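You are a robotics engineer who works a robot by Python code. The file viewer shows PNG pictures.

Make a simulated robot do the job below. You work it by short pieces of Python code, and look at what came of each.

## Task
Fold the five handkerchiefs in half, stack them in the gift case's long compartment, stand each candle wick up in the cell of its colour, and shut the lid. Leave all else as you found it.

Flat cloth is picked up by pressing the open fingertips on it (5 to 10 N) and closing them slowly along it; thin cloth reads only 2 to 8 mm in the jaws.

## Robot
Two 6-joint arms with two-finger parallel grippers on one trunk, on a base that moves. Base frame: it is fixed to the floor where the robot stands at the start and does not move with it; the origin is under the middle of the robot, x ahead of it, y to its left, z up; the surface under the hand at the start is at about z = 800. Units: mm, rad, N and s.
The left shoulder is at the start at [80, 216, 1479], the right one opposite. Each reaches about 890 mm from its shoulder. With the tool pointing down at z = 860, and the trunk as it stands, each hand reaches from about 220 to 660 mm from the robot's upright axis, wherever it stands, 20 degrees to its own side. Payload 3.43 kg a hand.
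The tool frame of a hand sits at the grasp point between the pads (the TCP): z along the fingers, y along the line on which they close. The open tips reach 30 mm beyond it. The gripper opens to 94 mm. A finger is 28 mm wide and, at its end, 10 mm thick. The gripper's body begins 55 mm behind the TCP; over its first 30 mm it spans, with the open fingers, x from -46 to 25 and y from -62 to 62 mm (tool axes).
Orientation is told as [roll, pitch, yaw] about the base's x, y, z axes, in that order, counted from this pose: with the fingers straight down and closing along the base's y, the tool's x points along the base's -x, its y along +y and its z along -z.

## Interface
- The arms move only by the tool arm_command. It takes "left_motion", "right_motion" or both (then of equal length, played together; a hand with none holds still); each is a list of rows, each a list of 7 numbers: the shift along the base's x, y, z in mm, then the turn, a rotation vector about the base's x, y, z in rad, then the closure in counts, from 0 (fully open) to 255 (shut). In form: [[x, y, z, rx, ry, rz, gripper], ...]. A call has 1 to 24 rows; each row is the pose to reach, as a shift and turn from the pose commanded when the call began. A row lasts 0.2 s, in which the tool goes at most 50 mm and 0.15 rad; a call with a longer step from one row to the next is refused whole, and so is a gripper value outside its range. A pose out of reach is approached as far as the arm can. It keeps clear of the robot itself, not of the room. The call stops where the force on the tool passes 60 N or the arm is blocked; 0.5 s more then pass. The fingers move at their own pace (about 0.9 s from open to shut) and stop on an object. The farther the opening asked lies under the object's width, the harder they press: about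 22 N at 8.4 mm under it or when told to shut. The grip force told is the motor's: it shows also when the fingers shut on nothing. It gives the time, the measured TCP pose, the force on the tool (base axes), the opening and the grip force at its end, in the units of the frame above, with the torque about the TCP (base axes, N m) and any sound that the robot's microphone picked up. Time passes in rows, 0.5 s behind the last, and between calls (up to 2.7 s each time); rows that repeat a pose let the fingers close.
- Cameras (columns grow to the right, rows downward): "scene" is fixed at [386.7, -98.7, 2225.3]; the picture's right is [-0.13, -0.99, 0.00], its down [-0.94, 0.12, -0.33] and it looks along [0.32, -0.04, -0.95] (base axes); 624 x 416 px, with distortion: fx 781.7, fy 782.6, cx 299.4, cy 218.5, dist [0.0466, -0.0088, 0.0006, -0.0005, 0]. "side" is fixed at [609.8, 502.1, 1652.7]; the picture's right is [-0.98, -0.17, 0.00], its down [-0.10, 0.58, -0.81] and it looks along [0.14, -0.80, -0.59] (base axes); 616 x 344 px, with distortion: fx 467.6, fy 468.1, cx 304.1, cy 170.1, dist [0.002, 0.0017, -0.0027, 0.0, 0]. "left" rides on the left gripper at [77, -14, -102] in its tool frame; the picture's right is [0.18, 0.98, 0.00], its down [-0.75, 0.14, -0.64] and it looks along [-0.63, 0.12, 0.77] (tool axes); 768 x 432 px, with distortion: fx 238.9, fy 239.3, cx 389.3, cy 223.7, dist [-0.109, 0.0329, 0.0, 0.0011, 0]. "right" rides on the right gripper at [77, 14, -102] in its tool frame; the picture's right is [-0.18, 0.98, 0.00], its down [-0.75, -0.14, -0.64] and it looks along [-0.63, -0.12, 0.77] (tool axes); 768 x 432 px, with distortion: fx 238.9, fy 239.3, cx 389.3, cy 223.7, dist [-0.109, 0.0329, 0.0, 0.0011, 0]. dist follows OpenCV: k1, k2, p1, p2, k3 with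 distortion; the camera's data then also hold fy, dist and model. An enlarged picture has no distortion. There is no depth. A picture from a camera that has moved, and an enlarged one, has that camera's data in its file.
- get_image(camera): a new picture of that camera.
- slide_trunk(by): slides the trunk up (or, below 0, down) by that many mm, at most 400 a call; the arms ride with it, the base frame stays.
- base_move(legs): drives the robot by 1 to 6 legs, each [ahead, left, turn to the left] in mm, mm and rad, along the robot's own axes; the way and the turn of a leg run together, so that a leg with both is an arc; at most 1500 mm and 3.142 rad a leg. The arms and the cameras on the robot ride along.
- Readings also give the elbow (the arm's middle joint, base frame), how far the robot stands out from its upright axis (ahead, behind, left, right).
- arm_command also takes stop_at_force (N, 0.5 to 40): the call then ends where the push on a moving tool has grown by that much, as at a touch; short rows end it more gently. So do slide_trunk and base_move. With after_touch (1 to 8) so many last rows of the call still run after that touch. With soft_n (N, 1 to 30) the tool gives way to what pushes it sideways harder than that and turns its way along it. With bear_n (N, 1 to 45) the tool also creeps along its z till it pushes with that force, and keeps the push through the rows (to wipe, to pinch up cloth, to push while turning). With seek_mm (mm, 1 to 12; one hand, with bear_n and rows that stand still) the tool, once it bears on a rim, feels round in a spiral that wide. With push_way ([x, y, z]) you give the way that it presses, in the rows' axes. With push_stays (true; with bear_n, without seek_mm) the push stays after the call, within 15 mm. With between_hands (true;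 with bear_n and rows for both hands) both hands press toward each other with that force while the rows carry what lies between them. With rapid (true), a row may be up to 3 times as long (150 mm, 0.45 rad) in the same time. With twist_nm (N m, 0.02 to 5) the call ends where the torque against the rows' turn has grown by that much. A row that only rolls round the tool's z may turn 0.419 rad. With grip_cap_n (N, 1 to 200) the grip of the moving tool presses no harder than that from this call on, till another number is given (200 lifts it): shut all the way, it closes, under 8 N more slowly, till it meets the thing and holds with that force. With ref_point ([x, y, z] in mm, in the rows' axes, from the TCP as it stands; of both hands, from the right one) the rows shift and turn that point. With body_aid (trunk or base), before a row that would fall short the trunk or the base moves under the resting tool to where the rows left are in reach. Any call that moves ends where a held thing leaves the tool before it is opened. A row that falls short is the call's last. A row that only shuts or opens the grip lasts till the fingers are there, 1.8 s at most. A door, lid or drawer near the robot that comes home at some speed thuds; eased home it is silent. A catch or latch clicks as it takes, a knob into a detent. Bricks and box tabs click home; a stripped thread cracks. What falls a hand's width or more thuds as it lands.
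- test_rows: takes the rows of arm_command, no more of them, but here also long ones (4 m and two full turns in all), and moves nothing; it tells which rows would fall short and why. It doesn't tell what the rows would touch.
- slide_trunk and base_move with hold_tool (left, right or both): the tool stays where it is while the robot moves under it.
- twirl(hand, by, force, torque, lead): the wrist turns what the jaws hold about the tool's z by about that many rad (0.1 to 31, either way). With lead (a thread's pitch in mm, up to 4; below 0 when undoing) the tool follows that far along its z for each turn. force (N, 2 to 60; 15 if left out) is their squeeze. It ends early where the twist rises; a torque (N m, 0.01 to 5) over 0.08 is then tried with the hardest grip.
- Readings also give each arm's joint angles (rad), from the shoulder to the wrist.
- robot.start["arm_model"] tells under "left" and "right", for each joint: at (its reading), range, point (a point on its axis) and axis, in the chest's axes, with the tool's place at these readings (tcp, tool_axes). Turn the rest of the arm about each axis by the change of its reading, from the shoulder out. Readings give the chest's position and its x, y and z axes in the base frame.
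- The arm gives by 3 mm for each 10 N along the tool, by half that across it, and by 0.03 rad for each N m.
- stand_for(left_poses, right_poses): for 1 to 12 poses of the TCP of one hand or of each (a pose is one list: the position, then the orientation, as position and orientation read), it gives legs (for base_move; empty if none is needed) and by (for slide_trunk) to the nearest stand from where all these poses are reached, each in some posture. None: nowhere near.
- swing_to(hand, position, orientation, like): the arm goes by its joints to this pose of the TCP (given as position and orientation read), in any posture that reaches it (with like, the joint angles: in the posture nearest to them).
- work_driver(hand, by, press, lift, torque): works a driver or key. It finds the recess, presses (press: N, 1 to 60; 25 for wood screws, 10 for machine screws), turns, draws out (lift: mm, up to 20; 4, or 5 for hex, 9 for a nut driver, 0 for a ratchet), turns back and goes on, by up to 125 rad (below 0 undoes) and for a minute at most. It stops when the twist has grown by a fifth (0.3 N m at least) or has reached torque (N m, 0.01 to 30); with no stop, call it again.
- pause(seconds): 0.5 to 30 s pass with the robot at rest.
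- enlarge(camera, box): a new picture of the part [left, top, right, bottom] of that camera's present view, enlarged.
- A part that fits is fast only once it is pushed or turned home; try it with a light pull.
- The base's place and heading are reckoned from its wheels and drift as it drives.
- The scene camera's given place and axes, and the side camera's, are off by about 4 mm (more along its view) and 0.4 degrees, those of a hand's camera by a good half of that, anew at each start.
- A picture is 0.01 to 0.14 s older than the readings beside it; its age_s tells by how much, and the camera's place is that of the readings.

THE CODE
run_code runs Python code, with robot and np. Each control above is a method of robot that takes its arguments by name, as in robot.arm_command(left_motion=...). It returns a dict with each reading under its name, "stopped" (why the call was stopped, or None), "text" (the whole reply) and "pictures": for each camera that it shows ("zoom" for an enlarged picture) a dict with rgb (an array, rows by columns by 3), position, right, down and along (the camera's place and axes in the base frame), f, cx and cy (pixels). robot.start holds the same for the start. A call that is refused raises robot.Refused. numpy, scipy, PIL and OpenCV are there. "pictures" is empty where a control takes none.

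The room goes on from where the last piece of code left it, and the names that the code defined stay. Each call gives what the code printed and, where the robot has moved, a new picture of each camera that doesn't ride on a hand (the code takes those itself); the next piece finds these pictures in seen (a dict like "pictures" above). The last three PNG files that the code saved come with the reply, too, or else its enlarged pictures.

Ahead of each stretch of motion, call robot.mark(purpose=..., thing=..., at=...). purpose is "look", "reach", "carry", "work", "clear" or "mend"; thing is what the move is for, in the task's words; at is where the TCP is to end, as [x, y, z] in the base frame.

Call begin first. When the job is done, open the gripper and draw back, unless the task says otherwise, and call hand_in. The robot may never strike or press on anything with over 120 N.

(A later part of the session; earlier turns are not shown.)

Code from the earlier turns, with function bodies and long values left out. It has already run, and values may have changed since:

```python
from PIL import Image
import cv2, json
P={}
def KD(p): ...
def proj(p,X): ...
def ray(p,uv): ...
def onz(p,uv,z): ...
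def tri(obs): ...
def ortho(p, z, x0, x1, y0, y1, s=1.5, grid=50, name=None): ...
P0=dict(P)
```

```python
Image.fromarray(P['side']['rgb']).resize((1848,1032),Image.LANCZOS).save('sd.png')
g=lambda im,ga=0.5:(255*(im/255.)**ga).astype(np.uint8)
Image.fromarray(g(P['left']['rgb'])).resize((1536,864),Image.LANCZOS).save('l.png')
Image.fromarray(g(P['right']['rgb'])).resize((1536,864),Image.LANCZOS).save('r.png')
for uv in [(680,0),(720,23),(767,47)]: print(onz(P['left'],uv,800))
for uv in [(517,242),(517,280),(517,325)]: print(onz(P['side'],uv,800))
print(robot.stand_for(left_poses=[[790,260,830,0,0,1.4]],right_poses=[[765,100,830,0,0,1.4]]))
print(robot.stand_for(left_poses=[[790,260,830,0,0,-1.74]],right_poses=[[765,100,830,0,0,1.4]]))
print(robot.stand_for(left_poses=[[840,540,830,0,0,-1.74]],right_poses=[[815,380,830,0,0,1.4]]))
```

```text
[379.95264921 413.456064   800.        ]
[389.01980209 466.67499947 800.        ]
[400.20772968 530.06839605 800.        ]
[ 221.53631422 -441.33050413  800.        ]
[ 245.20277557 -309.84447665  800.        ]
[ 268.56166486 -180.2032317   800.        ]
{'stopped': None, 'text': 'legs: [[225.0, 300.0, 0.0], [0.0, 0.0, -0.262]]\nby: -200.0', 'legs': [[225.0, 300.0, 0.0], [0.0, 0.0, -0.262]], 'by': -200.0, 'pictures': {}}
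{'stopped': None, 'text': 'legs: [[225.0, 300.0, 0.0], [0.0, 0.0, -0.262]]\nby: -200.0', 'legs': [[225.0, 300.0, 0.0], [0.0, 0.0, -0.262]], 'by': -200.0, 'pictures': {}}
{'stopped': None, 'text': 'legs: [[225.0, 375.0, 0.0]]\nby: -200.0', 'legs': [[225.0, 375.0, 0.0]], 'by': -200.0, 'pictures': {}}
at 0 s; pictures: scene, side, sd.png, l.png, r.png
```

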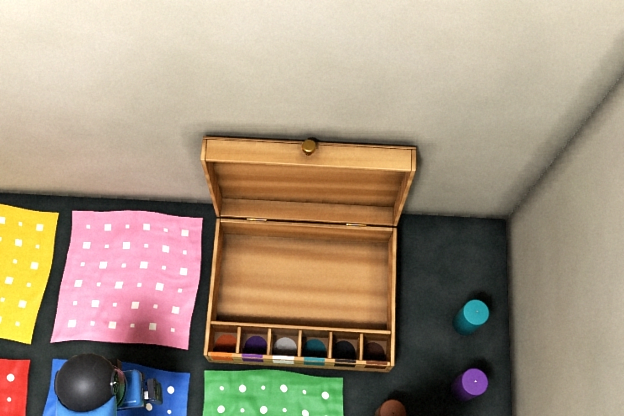

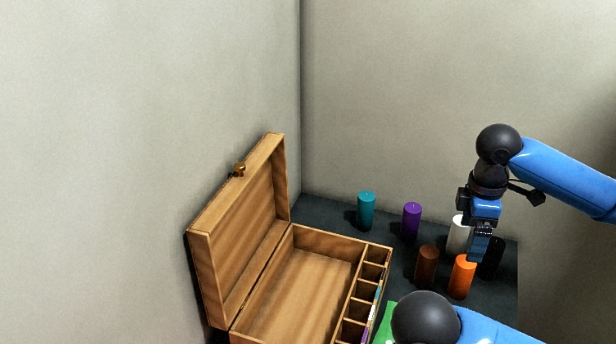

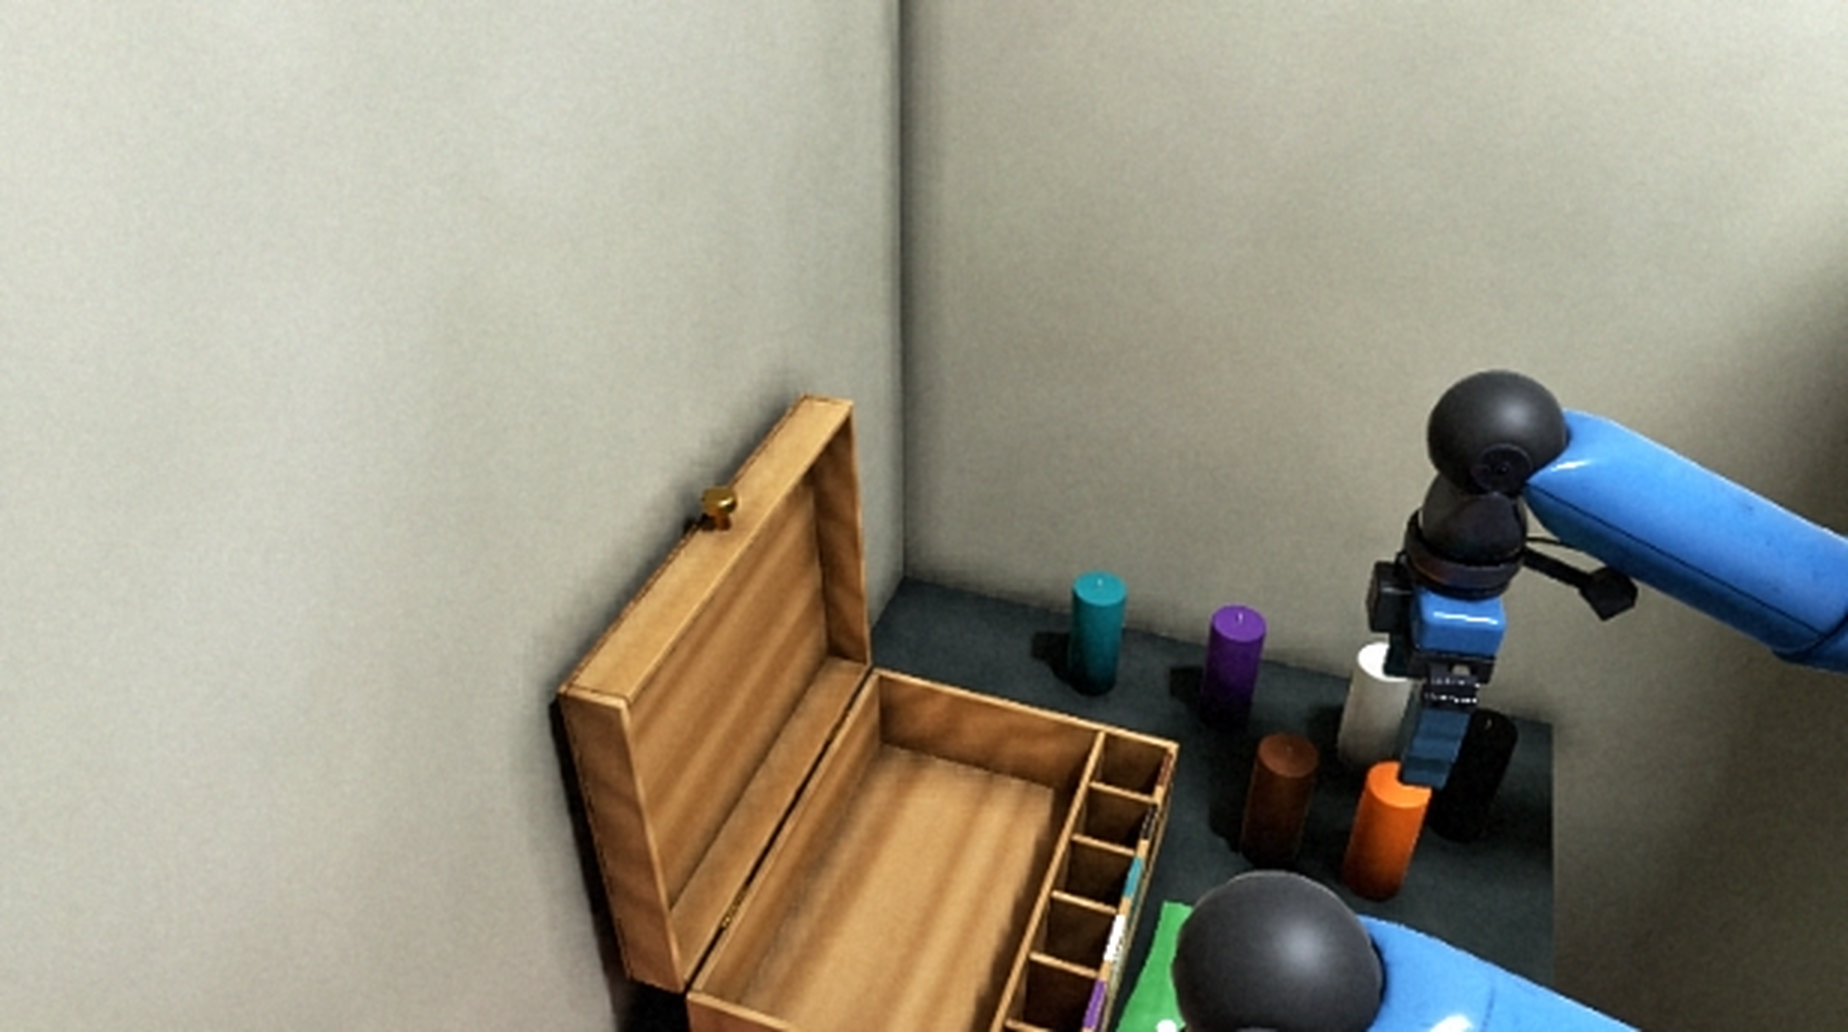

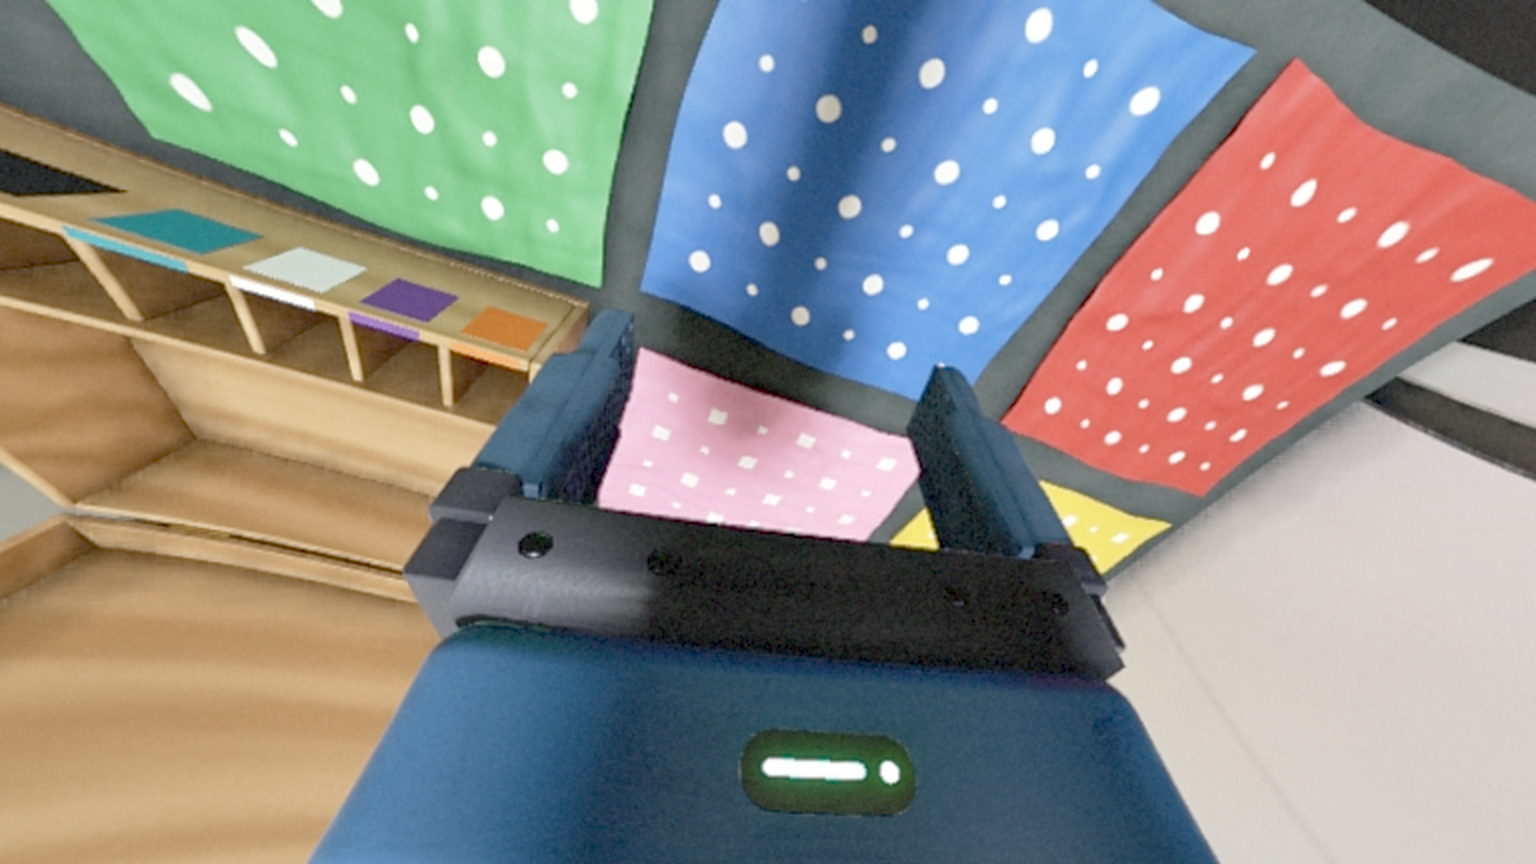

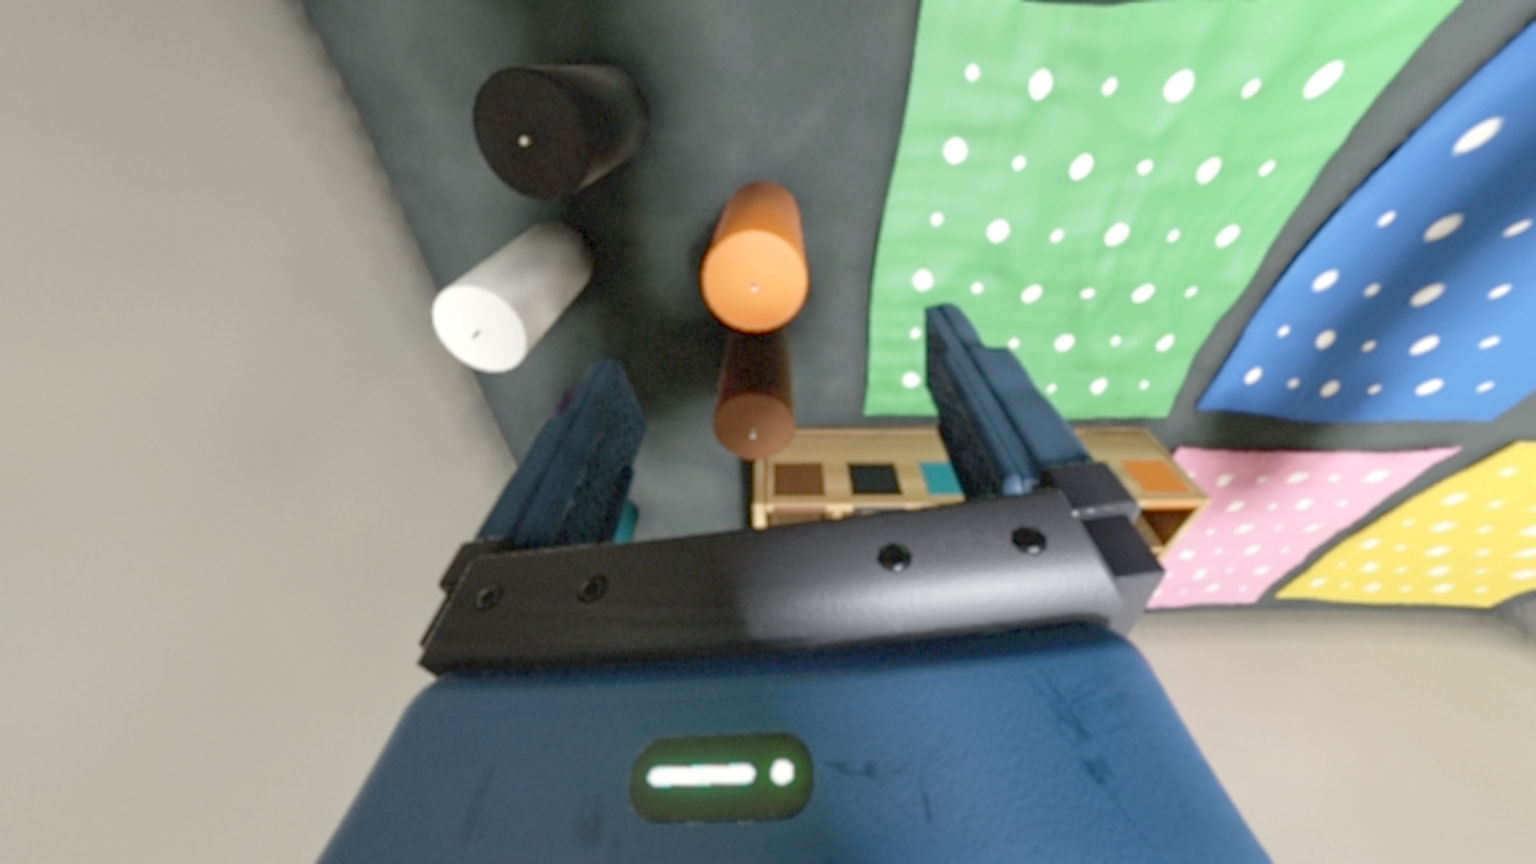

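```python
from scipy.optimize import least_squares
from scipy.spatial.transform import Rotation as Rot
from scipy import ndimage as ndi
def dots(p,z=801,box=(280,960,-220,660),s=2.0):
    x0,x1,y0,y1=box
    im=ortho(p,z,x0,x1,y0,y1,s=s,grid=0).astype(float)
    mn=im.min(2); mx=im.max(2)
    bg=ndi.median_filter(mn[::4,::4],size=17); bg=cv2.resize(bg,(mn.shape[1],mn.shape[0]))
    m=(mn>bg+0.5*(235-bg))&(mn>150)&(mx-mn<70)
    lab,n=ndi.label(m); out=[]
    for i,sl in enumerate(ndi.find_objects(lab)):
        a=(lab[sl]==i+1); A=a.sum()/s/s
        h,w=a.shape
        if 18<A<260 and max(h,w)/s<24 and a.mean()>0.5:
            r,c=ndi.center_of_mass(a); out.append([x1-(r+sl[0].start)/s,y1-(c+sl[1].start)/s,z])
    return np.array(out)
Dd={c:dots(P0[c]) for c in ['scene','left','right']}
print({c:len(Dd[c]) for c in Dd})
def match(A,B,off,th):
    o=[]
    for i,a in enumerate(A):
        d=np.linalg.norm(B[:,:2]-(a[:2]+off),axis=1); j=d.argmin()
        if d[j]<th:o.append((i,j))
    return o
m=match(Dd['left'],Dd['right'],0,8)
for i,j in m: print(Dd['left'][i][:2].round(1),(Dd['right'][j]-Dd['left'][i])[:2].round(1), tri([(P0['left'],proj(P0['left'],Dd['left'][i])),(P0['right'],proj(P0['right'],Dd['right'][j]))])[0][2].round(1))
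m2=match(Dd['scene'],Dd['left'],np.array([-20,5]),10)
for i,j in m2: print('S',Dd['scene'][i][:2].round(1),(Dd['left'][j]-Dd['scene'][i])[:2].round(1))
z1=robot.enlarge(camera='scene',box=[190,120,430,290])
z2=robot.enlarge(camera='scene',box=[190,280,410,390])
z3=robot.enlarge(camera='side',box=[170,120,410,344])
for z in (z1,z2,z3): print({k:(v if k!='rgb' else v.shape) for k,v in z['pictures']['zoom'].items()})
```

```text
{'scene': 64, 'left': 102, 'right': 81}
[797.8 148.2] [-0.5 -3.9] 797.7
[800.3 223.6] [ 4.6 -5.4] 795.3
[799.3 186. ] [-1.5 -7.2] 794.8
[777.7 270.6] [-0.8 -4.7] 797.0
[770.5 233.9] [-1.8 -5.6] 796.3
[764.2 196.6] [-1.1 -5.6] 796.3
[761.1 159.1] [-0.7 -4. ] 797.6
[741.1 277.9] [-1.1 -4.8] 796.9
[735.4 241.3] [-1.3 -5.5] 796.3
[730.8 205.9] [ 0.3 -1. ] 800.1
[724.  168.8] [-0.7 -3.4] 798.2
[699.5 247.9] [-0.8 -4. ] 797.6
[692.  212.3] [-0.6 -3.5] 798.0
[599.9 257.2] [-1.6 -5.1] 796.8
[562.8 114.8] [-2.  -4.2] 797.5
[563.1 263.2] [-1.2 -4.3] 797.5
[557.3 226.4] [-1.5 -4.7] 797.1
[555.3  23.1] [-1.  -0.1] 800.8
[550.2 -13.3] [-1.  -0.8] 800.2
[546.8 -49.7] [-2. -2.] 799.0
[538.3 154.7] [-2.  -4.9] 796.9
[525.6 120.1] [-2.  -4.2] 797.4
[ 520.1 -160.5] [-1.8  1. ] 801.1
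[518.8  27.7] [-0.2  0.6] 801.4
[520.8 236.2] [-1.1 -3.5] 798.1
[514.1 199.6] [-1.4 -4.5] 797.4
[512.3  -9.2] [-1.6 -1.1] 799.8
[508.4 -45.5] [-2.4 -3.2] 798.1
[503.2 -81.9] [-2.8 -3.9] 797.4
[489.2 127.1] [-1.4 -2.7] 798.7
[482.5  37.6] [-2.2 -3.1] 798.2
[476.1  -2.3] [0.1 2.6] 802.9
[477.9 211.2] [-1.5 -4. ] 797.7
[470.9 -39.9] [-0.6  1.2] 801.8
[469.4 -75.5] [-4.9 -2.2] 798.1
[453.9 138.4] [-1.2 -2.3] 799.0
[447.8  46.7] [-3.  -1.7] 799.0
S [829.5 217.2] [-29.2   6.5]
S [823.6 179. ] [-24.3   7. ]
S [819.7 141.5] [-21.9   6.7]
S [809.5 104.7] [-21.6   7.3]
S [799.9 264.4] [-22.2   6.2]
S [797.3  68.5] [-22.2   7.6]
S [793.2 227.1] [-22.7   6.8]
S [786.8 189.9] [-22.6   6.7]
S [782.4 152.2] [-21.3   6.9]
S [773.9 115.1] [-20.4   6.8]
S [763.4 271.6] [-22.4   6.2]
S [761.5  78.1] [-20.6   7.1]
S [757.7 234.9] [-22.4   6.4]
S [750.7 199.5] [-19.8   6.4]
S [744.8 162.3] [-20.8   6.5]
S [737.5 125.3] [-20.5   6.8]
S [725.6  88.8] [-20.2   6.8]
S [725.9 278.6] [-21.8   6.3]
S [720.8 241.6] [-21.3   6.3]
S [713.  205.7] [-21.    6.6]
S [689.4  96.8] [-20.4   7. ]
S [642.2 389.3] [-21.4   6.6]
S [604.4 391.9] [-21.5   6.5]
S [582.6 108.3] [-19.8   6.5]
S [573.7  17.8] [-18.3   5.3]
S [568.2 -18.8] [-18.1   5.5]
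S [564.8 -55.7] [-18.    5.9]
S [558.9 -92. ] [-17.8   5.6]
S [558.1 148.1] [-19.9   6.5]
S [ 547.9 -127.8] [-17.5   4.1]
S [545.1 113.6] [-19.6   6.5]
S [537.4  22.6] [-18.6   5.1]
S [ 537.1 -164.2] [-17.    3.7]
S [530.6 -14.8] [-18.3   5.6]
S [526.5 -52.2] [-18.1   6.6]
S [521.4 -88.9] [-18.1   7. ]
S [ 511.5 -124.7] [-18.6   7.2]
{'position': array([ 386.7,  -98.7, 2225.3]), 'right': array([-0.1287, -0.9917,  0.    ]), 'down': array([-0.9377,  0.1217, -0.3253]), 'along': array([ 0.3226, -0.0419, -0.9456]), 'f': 1906.0, 'cx': 286.0, 'cy': 239.7, 'age_s': 0.097, 'rgb': (414, 624, 3)}
{'position': array([ 386.7,  -98.7, 2225.3]), 'right': array([-0.1287, -0.9917,  0.    ]), 'down': array([-0.9377,  0.1217, -0.3253]), 'along': array([ 0.3226, -0.0419, -0.9456]), 'f': 2219.6, 'cx': 310.1, 'cy': -122.8, 'age_s': 0.097, 'rgb': (414, 624, 3)}
{'position': array([ 609.8,  502.1, 1652.7]), 'right': array([-0.9849, -0.1732,  0.    ]), 'down': array([-0.1016,  0.5778, -0.8098]), 'along': array([ 0.1402, -0.7976, -0.5867]), 'f': 722.7, 'cx': 329.7, 'cy': 77.1, 'age_s': 0.116, 'rgb': (346, 616, 3)}
at 0 s; pictures: 010_zoom.png, 011_zoom.png, 012_zoom.png
```

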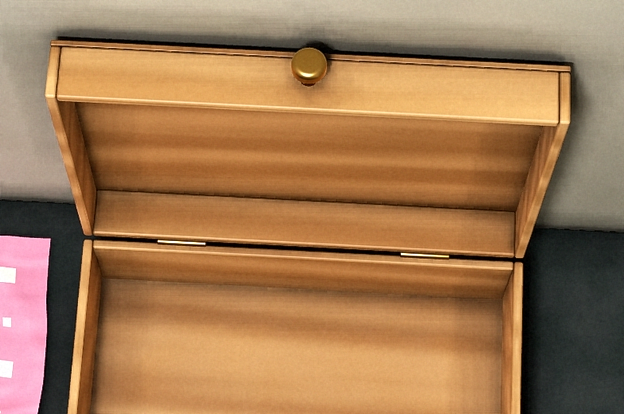

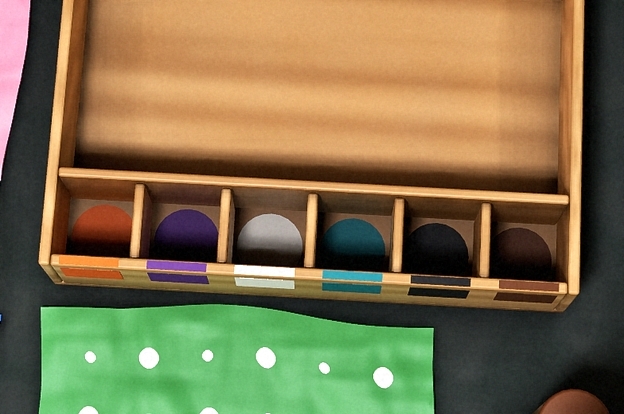

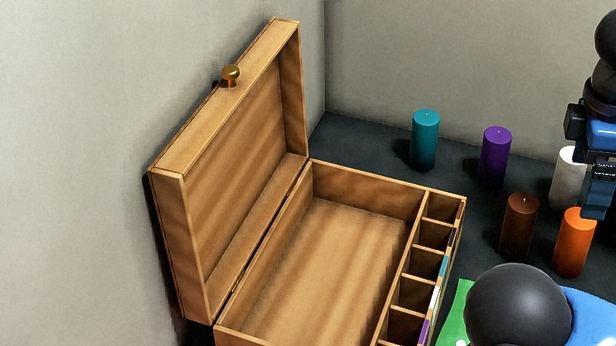

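```python
def up(uv,k): return ((np.array(uv,float)+0.5)/k-0.5)
def corr(p,d):
    q=dict(p); R=Rot.from_rotvec(d[:3]).as_matrix()
    for k in ('right','down','along'): q[k]=R@np.array(p[k])
    q['position']=np.array(p['position'])+d[3:6]; return q
# case model: origin = front-left outer bottom corner; u back, v left
def casepts(c):
    ox,oy,a,L,W,H,Hl,ang,zt,kn,kh,hc=c
    U=np.array([np.cos(a),np.sin(a),0]);V=np.array([-np.sin(a),np.cos(a),0]);Z=np.array([0,0,1.])
    O=np.array([ox,oy,zt]); f=lambda u,v,z:O+U*u+V*v+Z*z
    e=-np.cos(ang)*U+np.sin(ang)*Z; n=np.sin(ang)*U+np.cos(ang)*Z
    l=lambda r,v,h:f(W,v,H+1)+e*r+n*h
    return dict(FLb=f(0,0,0),FRb=f(0,-L,0),FL=f(0,0,H),FR=f(0,-L,H),BL=f(W,0,H),BR=f(W,-L,H),
      lL=l(W,0,0),lR=l(W,-L,0),tL=l(W,0,Hl),tR=l(W,-L,Hl),knob=l(W+kn,-L/2,kh))
obs=[('scene','FL',up((611,1065),3)),('scene','FR',up((1183,1098),3)),('scene','BL',up((648,656),3)),('scene','BR',up((1191,683),3)),
('scene','lL',up((602,480),3)),('scene','lR',up((1247,513),3)),('scene','tL',up((610,408),3)),('scene','tR',up((1251,439),3)),('scene','knob',up((927,437),3)),
('scene','FLb',up((625,1086),3)),('scene','FRb',up((1168,1116),3)),
('side','BR',up((875,669),3)),('side','FR',up((1179,745),3)),('side','BL',up((687,992),3)),('side','lR',up((852,401),3)),('side','tR',up((805,395),3)),('side','lL',up((629,703),3)),('side','tL',up((558,690),3)),('side','knob',up((718,497),3)),
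('left','FLb',up((589,302),2)),('right','FL',up((1210,496),2)),('right','FR',up((753,506),2)),('right','FLb',up((1149,428),2)),('left','BR',up((66,510),2))]
cobs={'teal':[('scene',up((1429,936),3)),('side',up((1099,587),3))],'purple':[('scene',up((1425,1145),3)),('side',up((1237,622),3))],
'brown':[('side',up((1287,752),3)),('right',up((755,427),2))],'orange':[('side',up((1398,784),3)),('right',up((755,280),2))],
'white':[('right',up((480,327),2))],'black':[('right',up((531,132),2))]}
cn=list(cobs)
mS=[(i,j) for i,j in m2 if abs((Dd['left'][j]-Dd['scene'][i])[0]+20)<4]
mR=match(Dd['scene'],Dd['right'],np.array([-21,3]),7)
pairs=[('left',proj(P0['left'],Dd['left'][i]),'right',proj(P0['right'],Dd['right'][j])) for i,j in m]+\
 [('scene',proj(P0['scene'],Dd['scene'][i]),'left',proj(P0['left'],Dd['left'][j])) for i,j in mS]+\
 [('scene',proj(P0['scene'],Dd['scene'][i]),'right',proj(P0['right'],Dd['right'][j])) for i,j in mR]
cams=['scene','side','left','right']
def res(x,verb=False):
    C={c:corr(P0[c],x[6*i:6*i+6]) for i,c in enumerate(cams)}
    c=x[24:36]; pts=casepts(c); r=[]
    for cam,k,uv in obs:
        e=proj(C[cam],pts[k])-uv; r+=list(e/0.6)
        if verb: print(cam,k,e.round(1))
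    for i,k in enumerate(cn):
        X=np.array([*x[36+2*i:38+2*i],c[8]+c[11]])
        for cam,uv in cobs[k]:
            e=proj(C[cam],X)-uv; r+=list(e/0.6)
            if verb: print(cam,k,e.round(1))
    for a,ua,b,ub in pairs: r+=list((onz(C[a],ua,c[8]+1.5)-onz(C[b],ub,c[8]+1.5))[:2]/1.5)
    for i,s in enumerate([1,1,.55,.55]): r+=list(x[6*i:6*i+3]/(0.006*s))+list(x[6*i+3:6*i+6]/(3.5*s))
    r.append((c[8]-800)/5)
    return np.array(r)
x0=np.r_[np.zeros(24),605,42,-0.17,325,245,70,45,1.65,800,25,22,90, 610,-435,500,-408,475,-265,395,-246,385,-385,320,-320]
sol=least_squares(res,x0,loss='soft_l1',x_scale='jac')
res(sol.x,True); xs=sol.x
np.set_printoptions(suppress=True,precision=3,linewidth=160)
print(xs[:24].reshape(4,6)); print(xs[24:36]); print(dict(zip(cn,xs[36:].reshape(-1,2).round(1).tolist())))
print({k:v.round(1).tolist() for k,v in casepts(xs[24:36]).items()})
```

```text
scene FL [-0.   0.6]
scene FR [ 0.2 -0. ]
scene BL [ 0.4 -0.5]
scene BR [-0.5 -0.3]
scene lL [-0.2  0. ]
scene lR [ 0.5 -0.1]
scene tL [-0.3 -0.1]
scene tR [-0.8  0.2]
scene knob [ 0.1 -0.2]
scene FLb [0.4 0.2]
scene FRb [ 0. -0.]
side BR [-0.  -0.7]
side FR [-0.6 -0.8]
side BL [-0.   0.3]
side lR [1.1 0.5]
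side tR [-0.7 -0.2]
side lL [-1.5  0.5]
side tL [ 0.3 -0.4]
side knob [0.3 0.1]
left FLb [-0.2  0.2]
right FL [0.7 0.2]
right FR [ 0.4 -1. ]
right FLb [-1.1  0. ]
left BR [-0.1 -1.1]
scene teal [ 0.  -0.2]
side teal [0.2 0.2]
scene purple [-0.  -0.2]
side purple [ 0.3 -0. ]
side brown [0.1 0.4]
right brown [-0.1  0.1]
side orange [-0.2 -0.2]
right orange [ 0.  -0.1]
right white [-0.  0.]
right black [-0. -0.]
[[ 0.001  0.014  0.004  0.294  3.327  0.256]
 [ 0.001 -0.    -0.     0.693  2.161 -1.631]
 [ 0.002 -0.004 -0.004 -1.604 -1.603  0.353]
 [ 0.005  0.001  0.001  1.074 -0.054 -0.119]]
[602.217  41.627  -0.179 325.799 247.313  80.181  40.563   1.614 800.972  21.699  22.949 101.502]
{'teal': [614.9, -429.9], 'purple': [500.3, -404.4], 'brown': [466.1, -260.2], 'orange': [389.6, -243.3], 'white': [384.5, -373.2], 'black': [318.2, -311.7]}
{'FLb': [602.2, 41.6, 801.0], 'FRb': [544.2, -279.0, 801.0], 'FL': [602.2, 41.6, 881.2], 'FR': [544.2, -279.0, 881.2], 'BL': [845.6, -2.4, 881.2], 'BR': [787.5, -323.0, 881.2], 'lL': [856.0, -4.3, 1129.2], 'lR': [798.0, -324.9, 1129.2], 'tL': [895.9, -11.5, 1127.5], 'tR': [837.8, -332.1, 1127.5], 'knob': [850.5, -168.9, 1149.9]}
at 0 s; pictures: none, as the robot has not moved
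```

```python
CAL={c:xs[6*i:6*i+6] for i,c in enumerate(cams)}
A0=-0.179
RT=Rot.from_euler('z',A0).as_matrix()
def T2B(t): return np.asarray(t,float)@RT.T
def B2T(b): return np.asarray(b,float)@RT
def toT(p):
    q=dict(p)
    for k in ('right','down','along','position'): q[k]=B2T(p[k])
    return q
C0={c:toT(corr(P0[c],CAL[c])) for c in cams}
z2=robot.enlarge(camera='scene',box=[190,205,410,385])['pictures']['zoom']
ortho(toT(corr(z2,CAL['scene'])),881,560,860,-200,170,s=4,grid=20,name='a.png')
a=ortho(C0['left'],802,280,900,-400,760,s=1.5,name='b.png')
a=ortho(C0['right'],802,280,900,-400,760,s=1.5,name='c.png')
print({k:B2T(v).round(1).tolist() for k,v in casepts(xs[24:36]).items()})
CAND={k:B2T([*v,902.5]) for k,v in zip(cn,xs[36:].reshape(-1,2))}; print(CAND)
```

```text
{'FLb': [585.2, 148.2, 801.0], 'FRb': [585.1, -177.6, 801.0], 'FL': [585.2, 148.2, 881.2], 'FR': [585.1, -177.6, 881.2], 'BL': [832.5, 148.2, 881.2], 'BR': [832.5, -177.6, 881.2], 'lL': [843.1, 148.2, 1129.2], 'lR': [843.1, -177.6, 1129.2], 'tL': [883.6, 148.1, 1127.5], 'tR': [883.6, -177.7, 1127.5], 'knob': [866.9, -14.8, 1149.9]}
{'teal': array([ 681.576, -313.532,  902.5  ]), 'purple': array([ 564.291, -308.864,  902.5  ]), 'brown': array([ 504.979, -173.036,  902.5  ]), 'orange': array([ 426.662, -170.031,  902.5  ]), 'white': array([ 444.811, -298.811,  902.5  ]), 'black': array([ 368.646, -250.058,  902.5  ])}
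at 0 s; pictures: a.png, b.png, c.png
```

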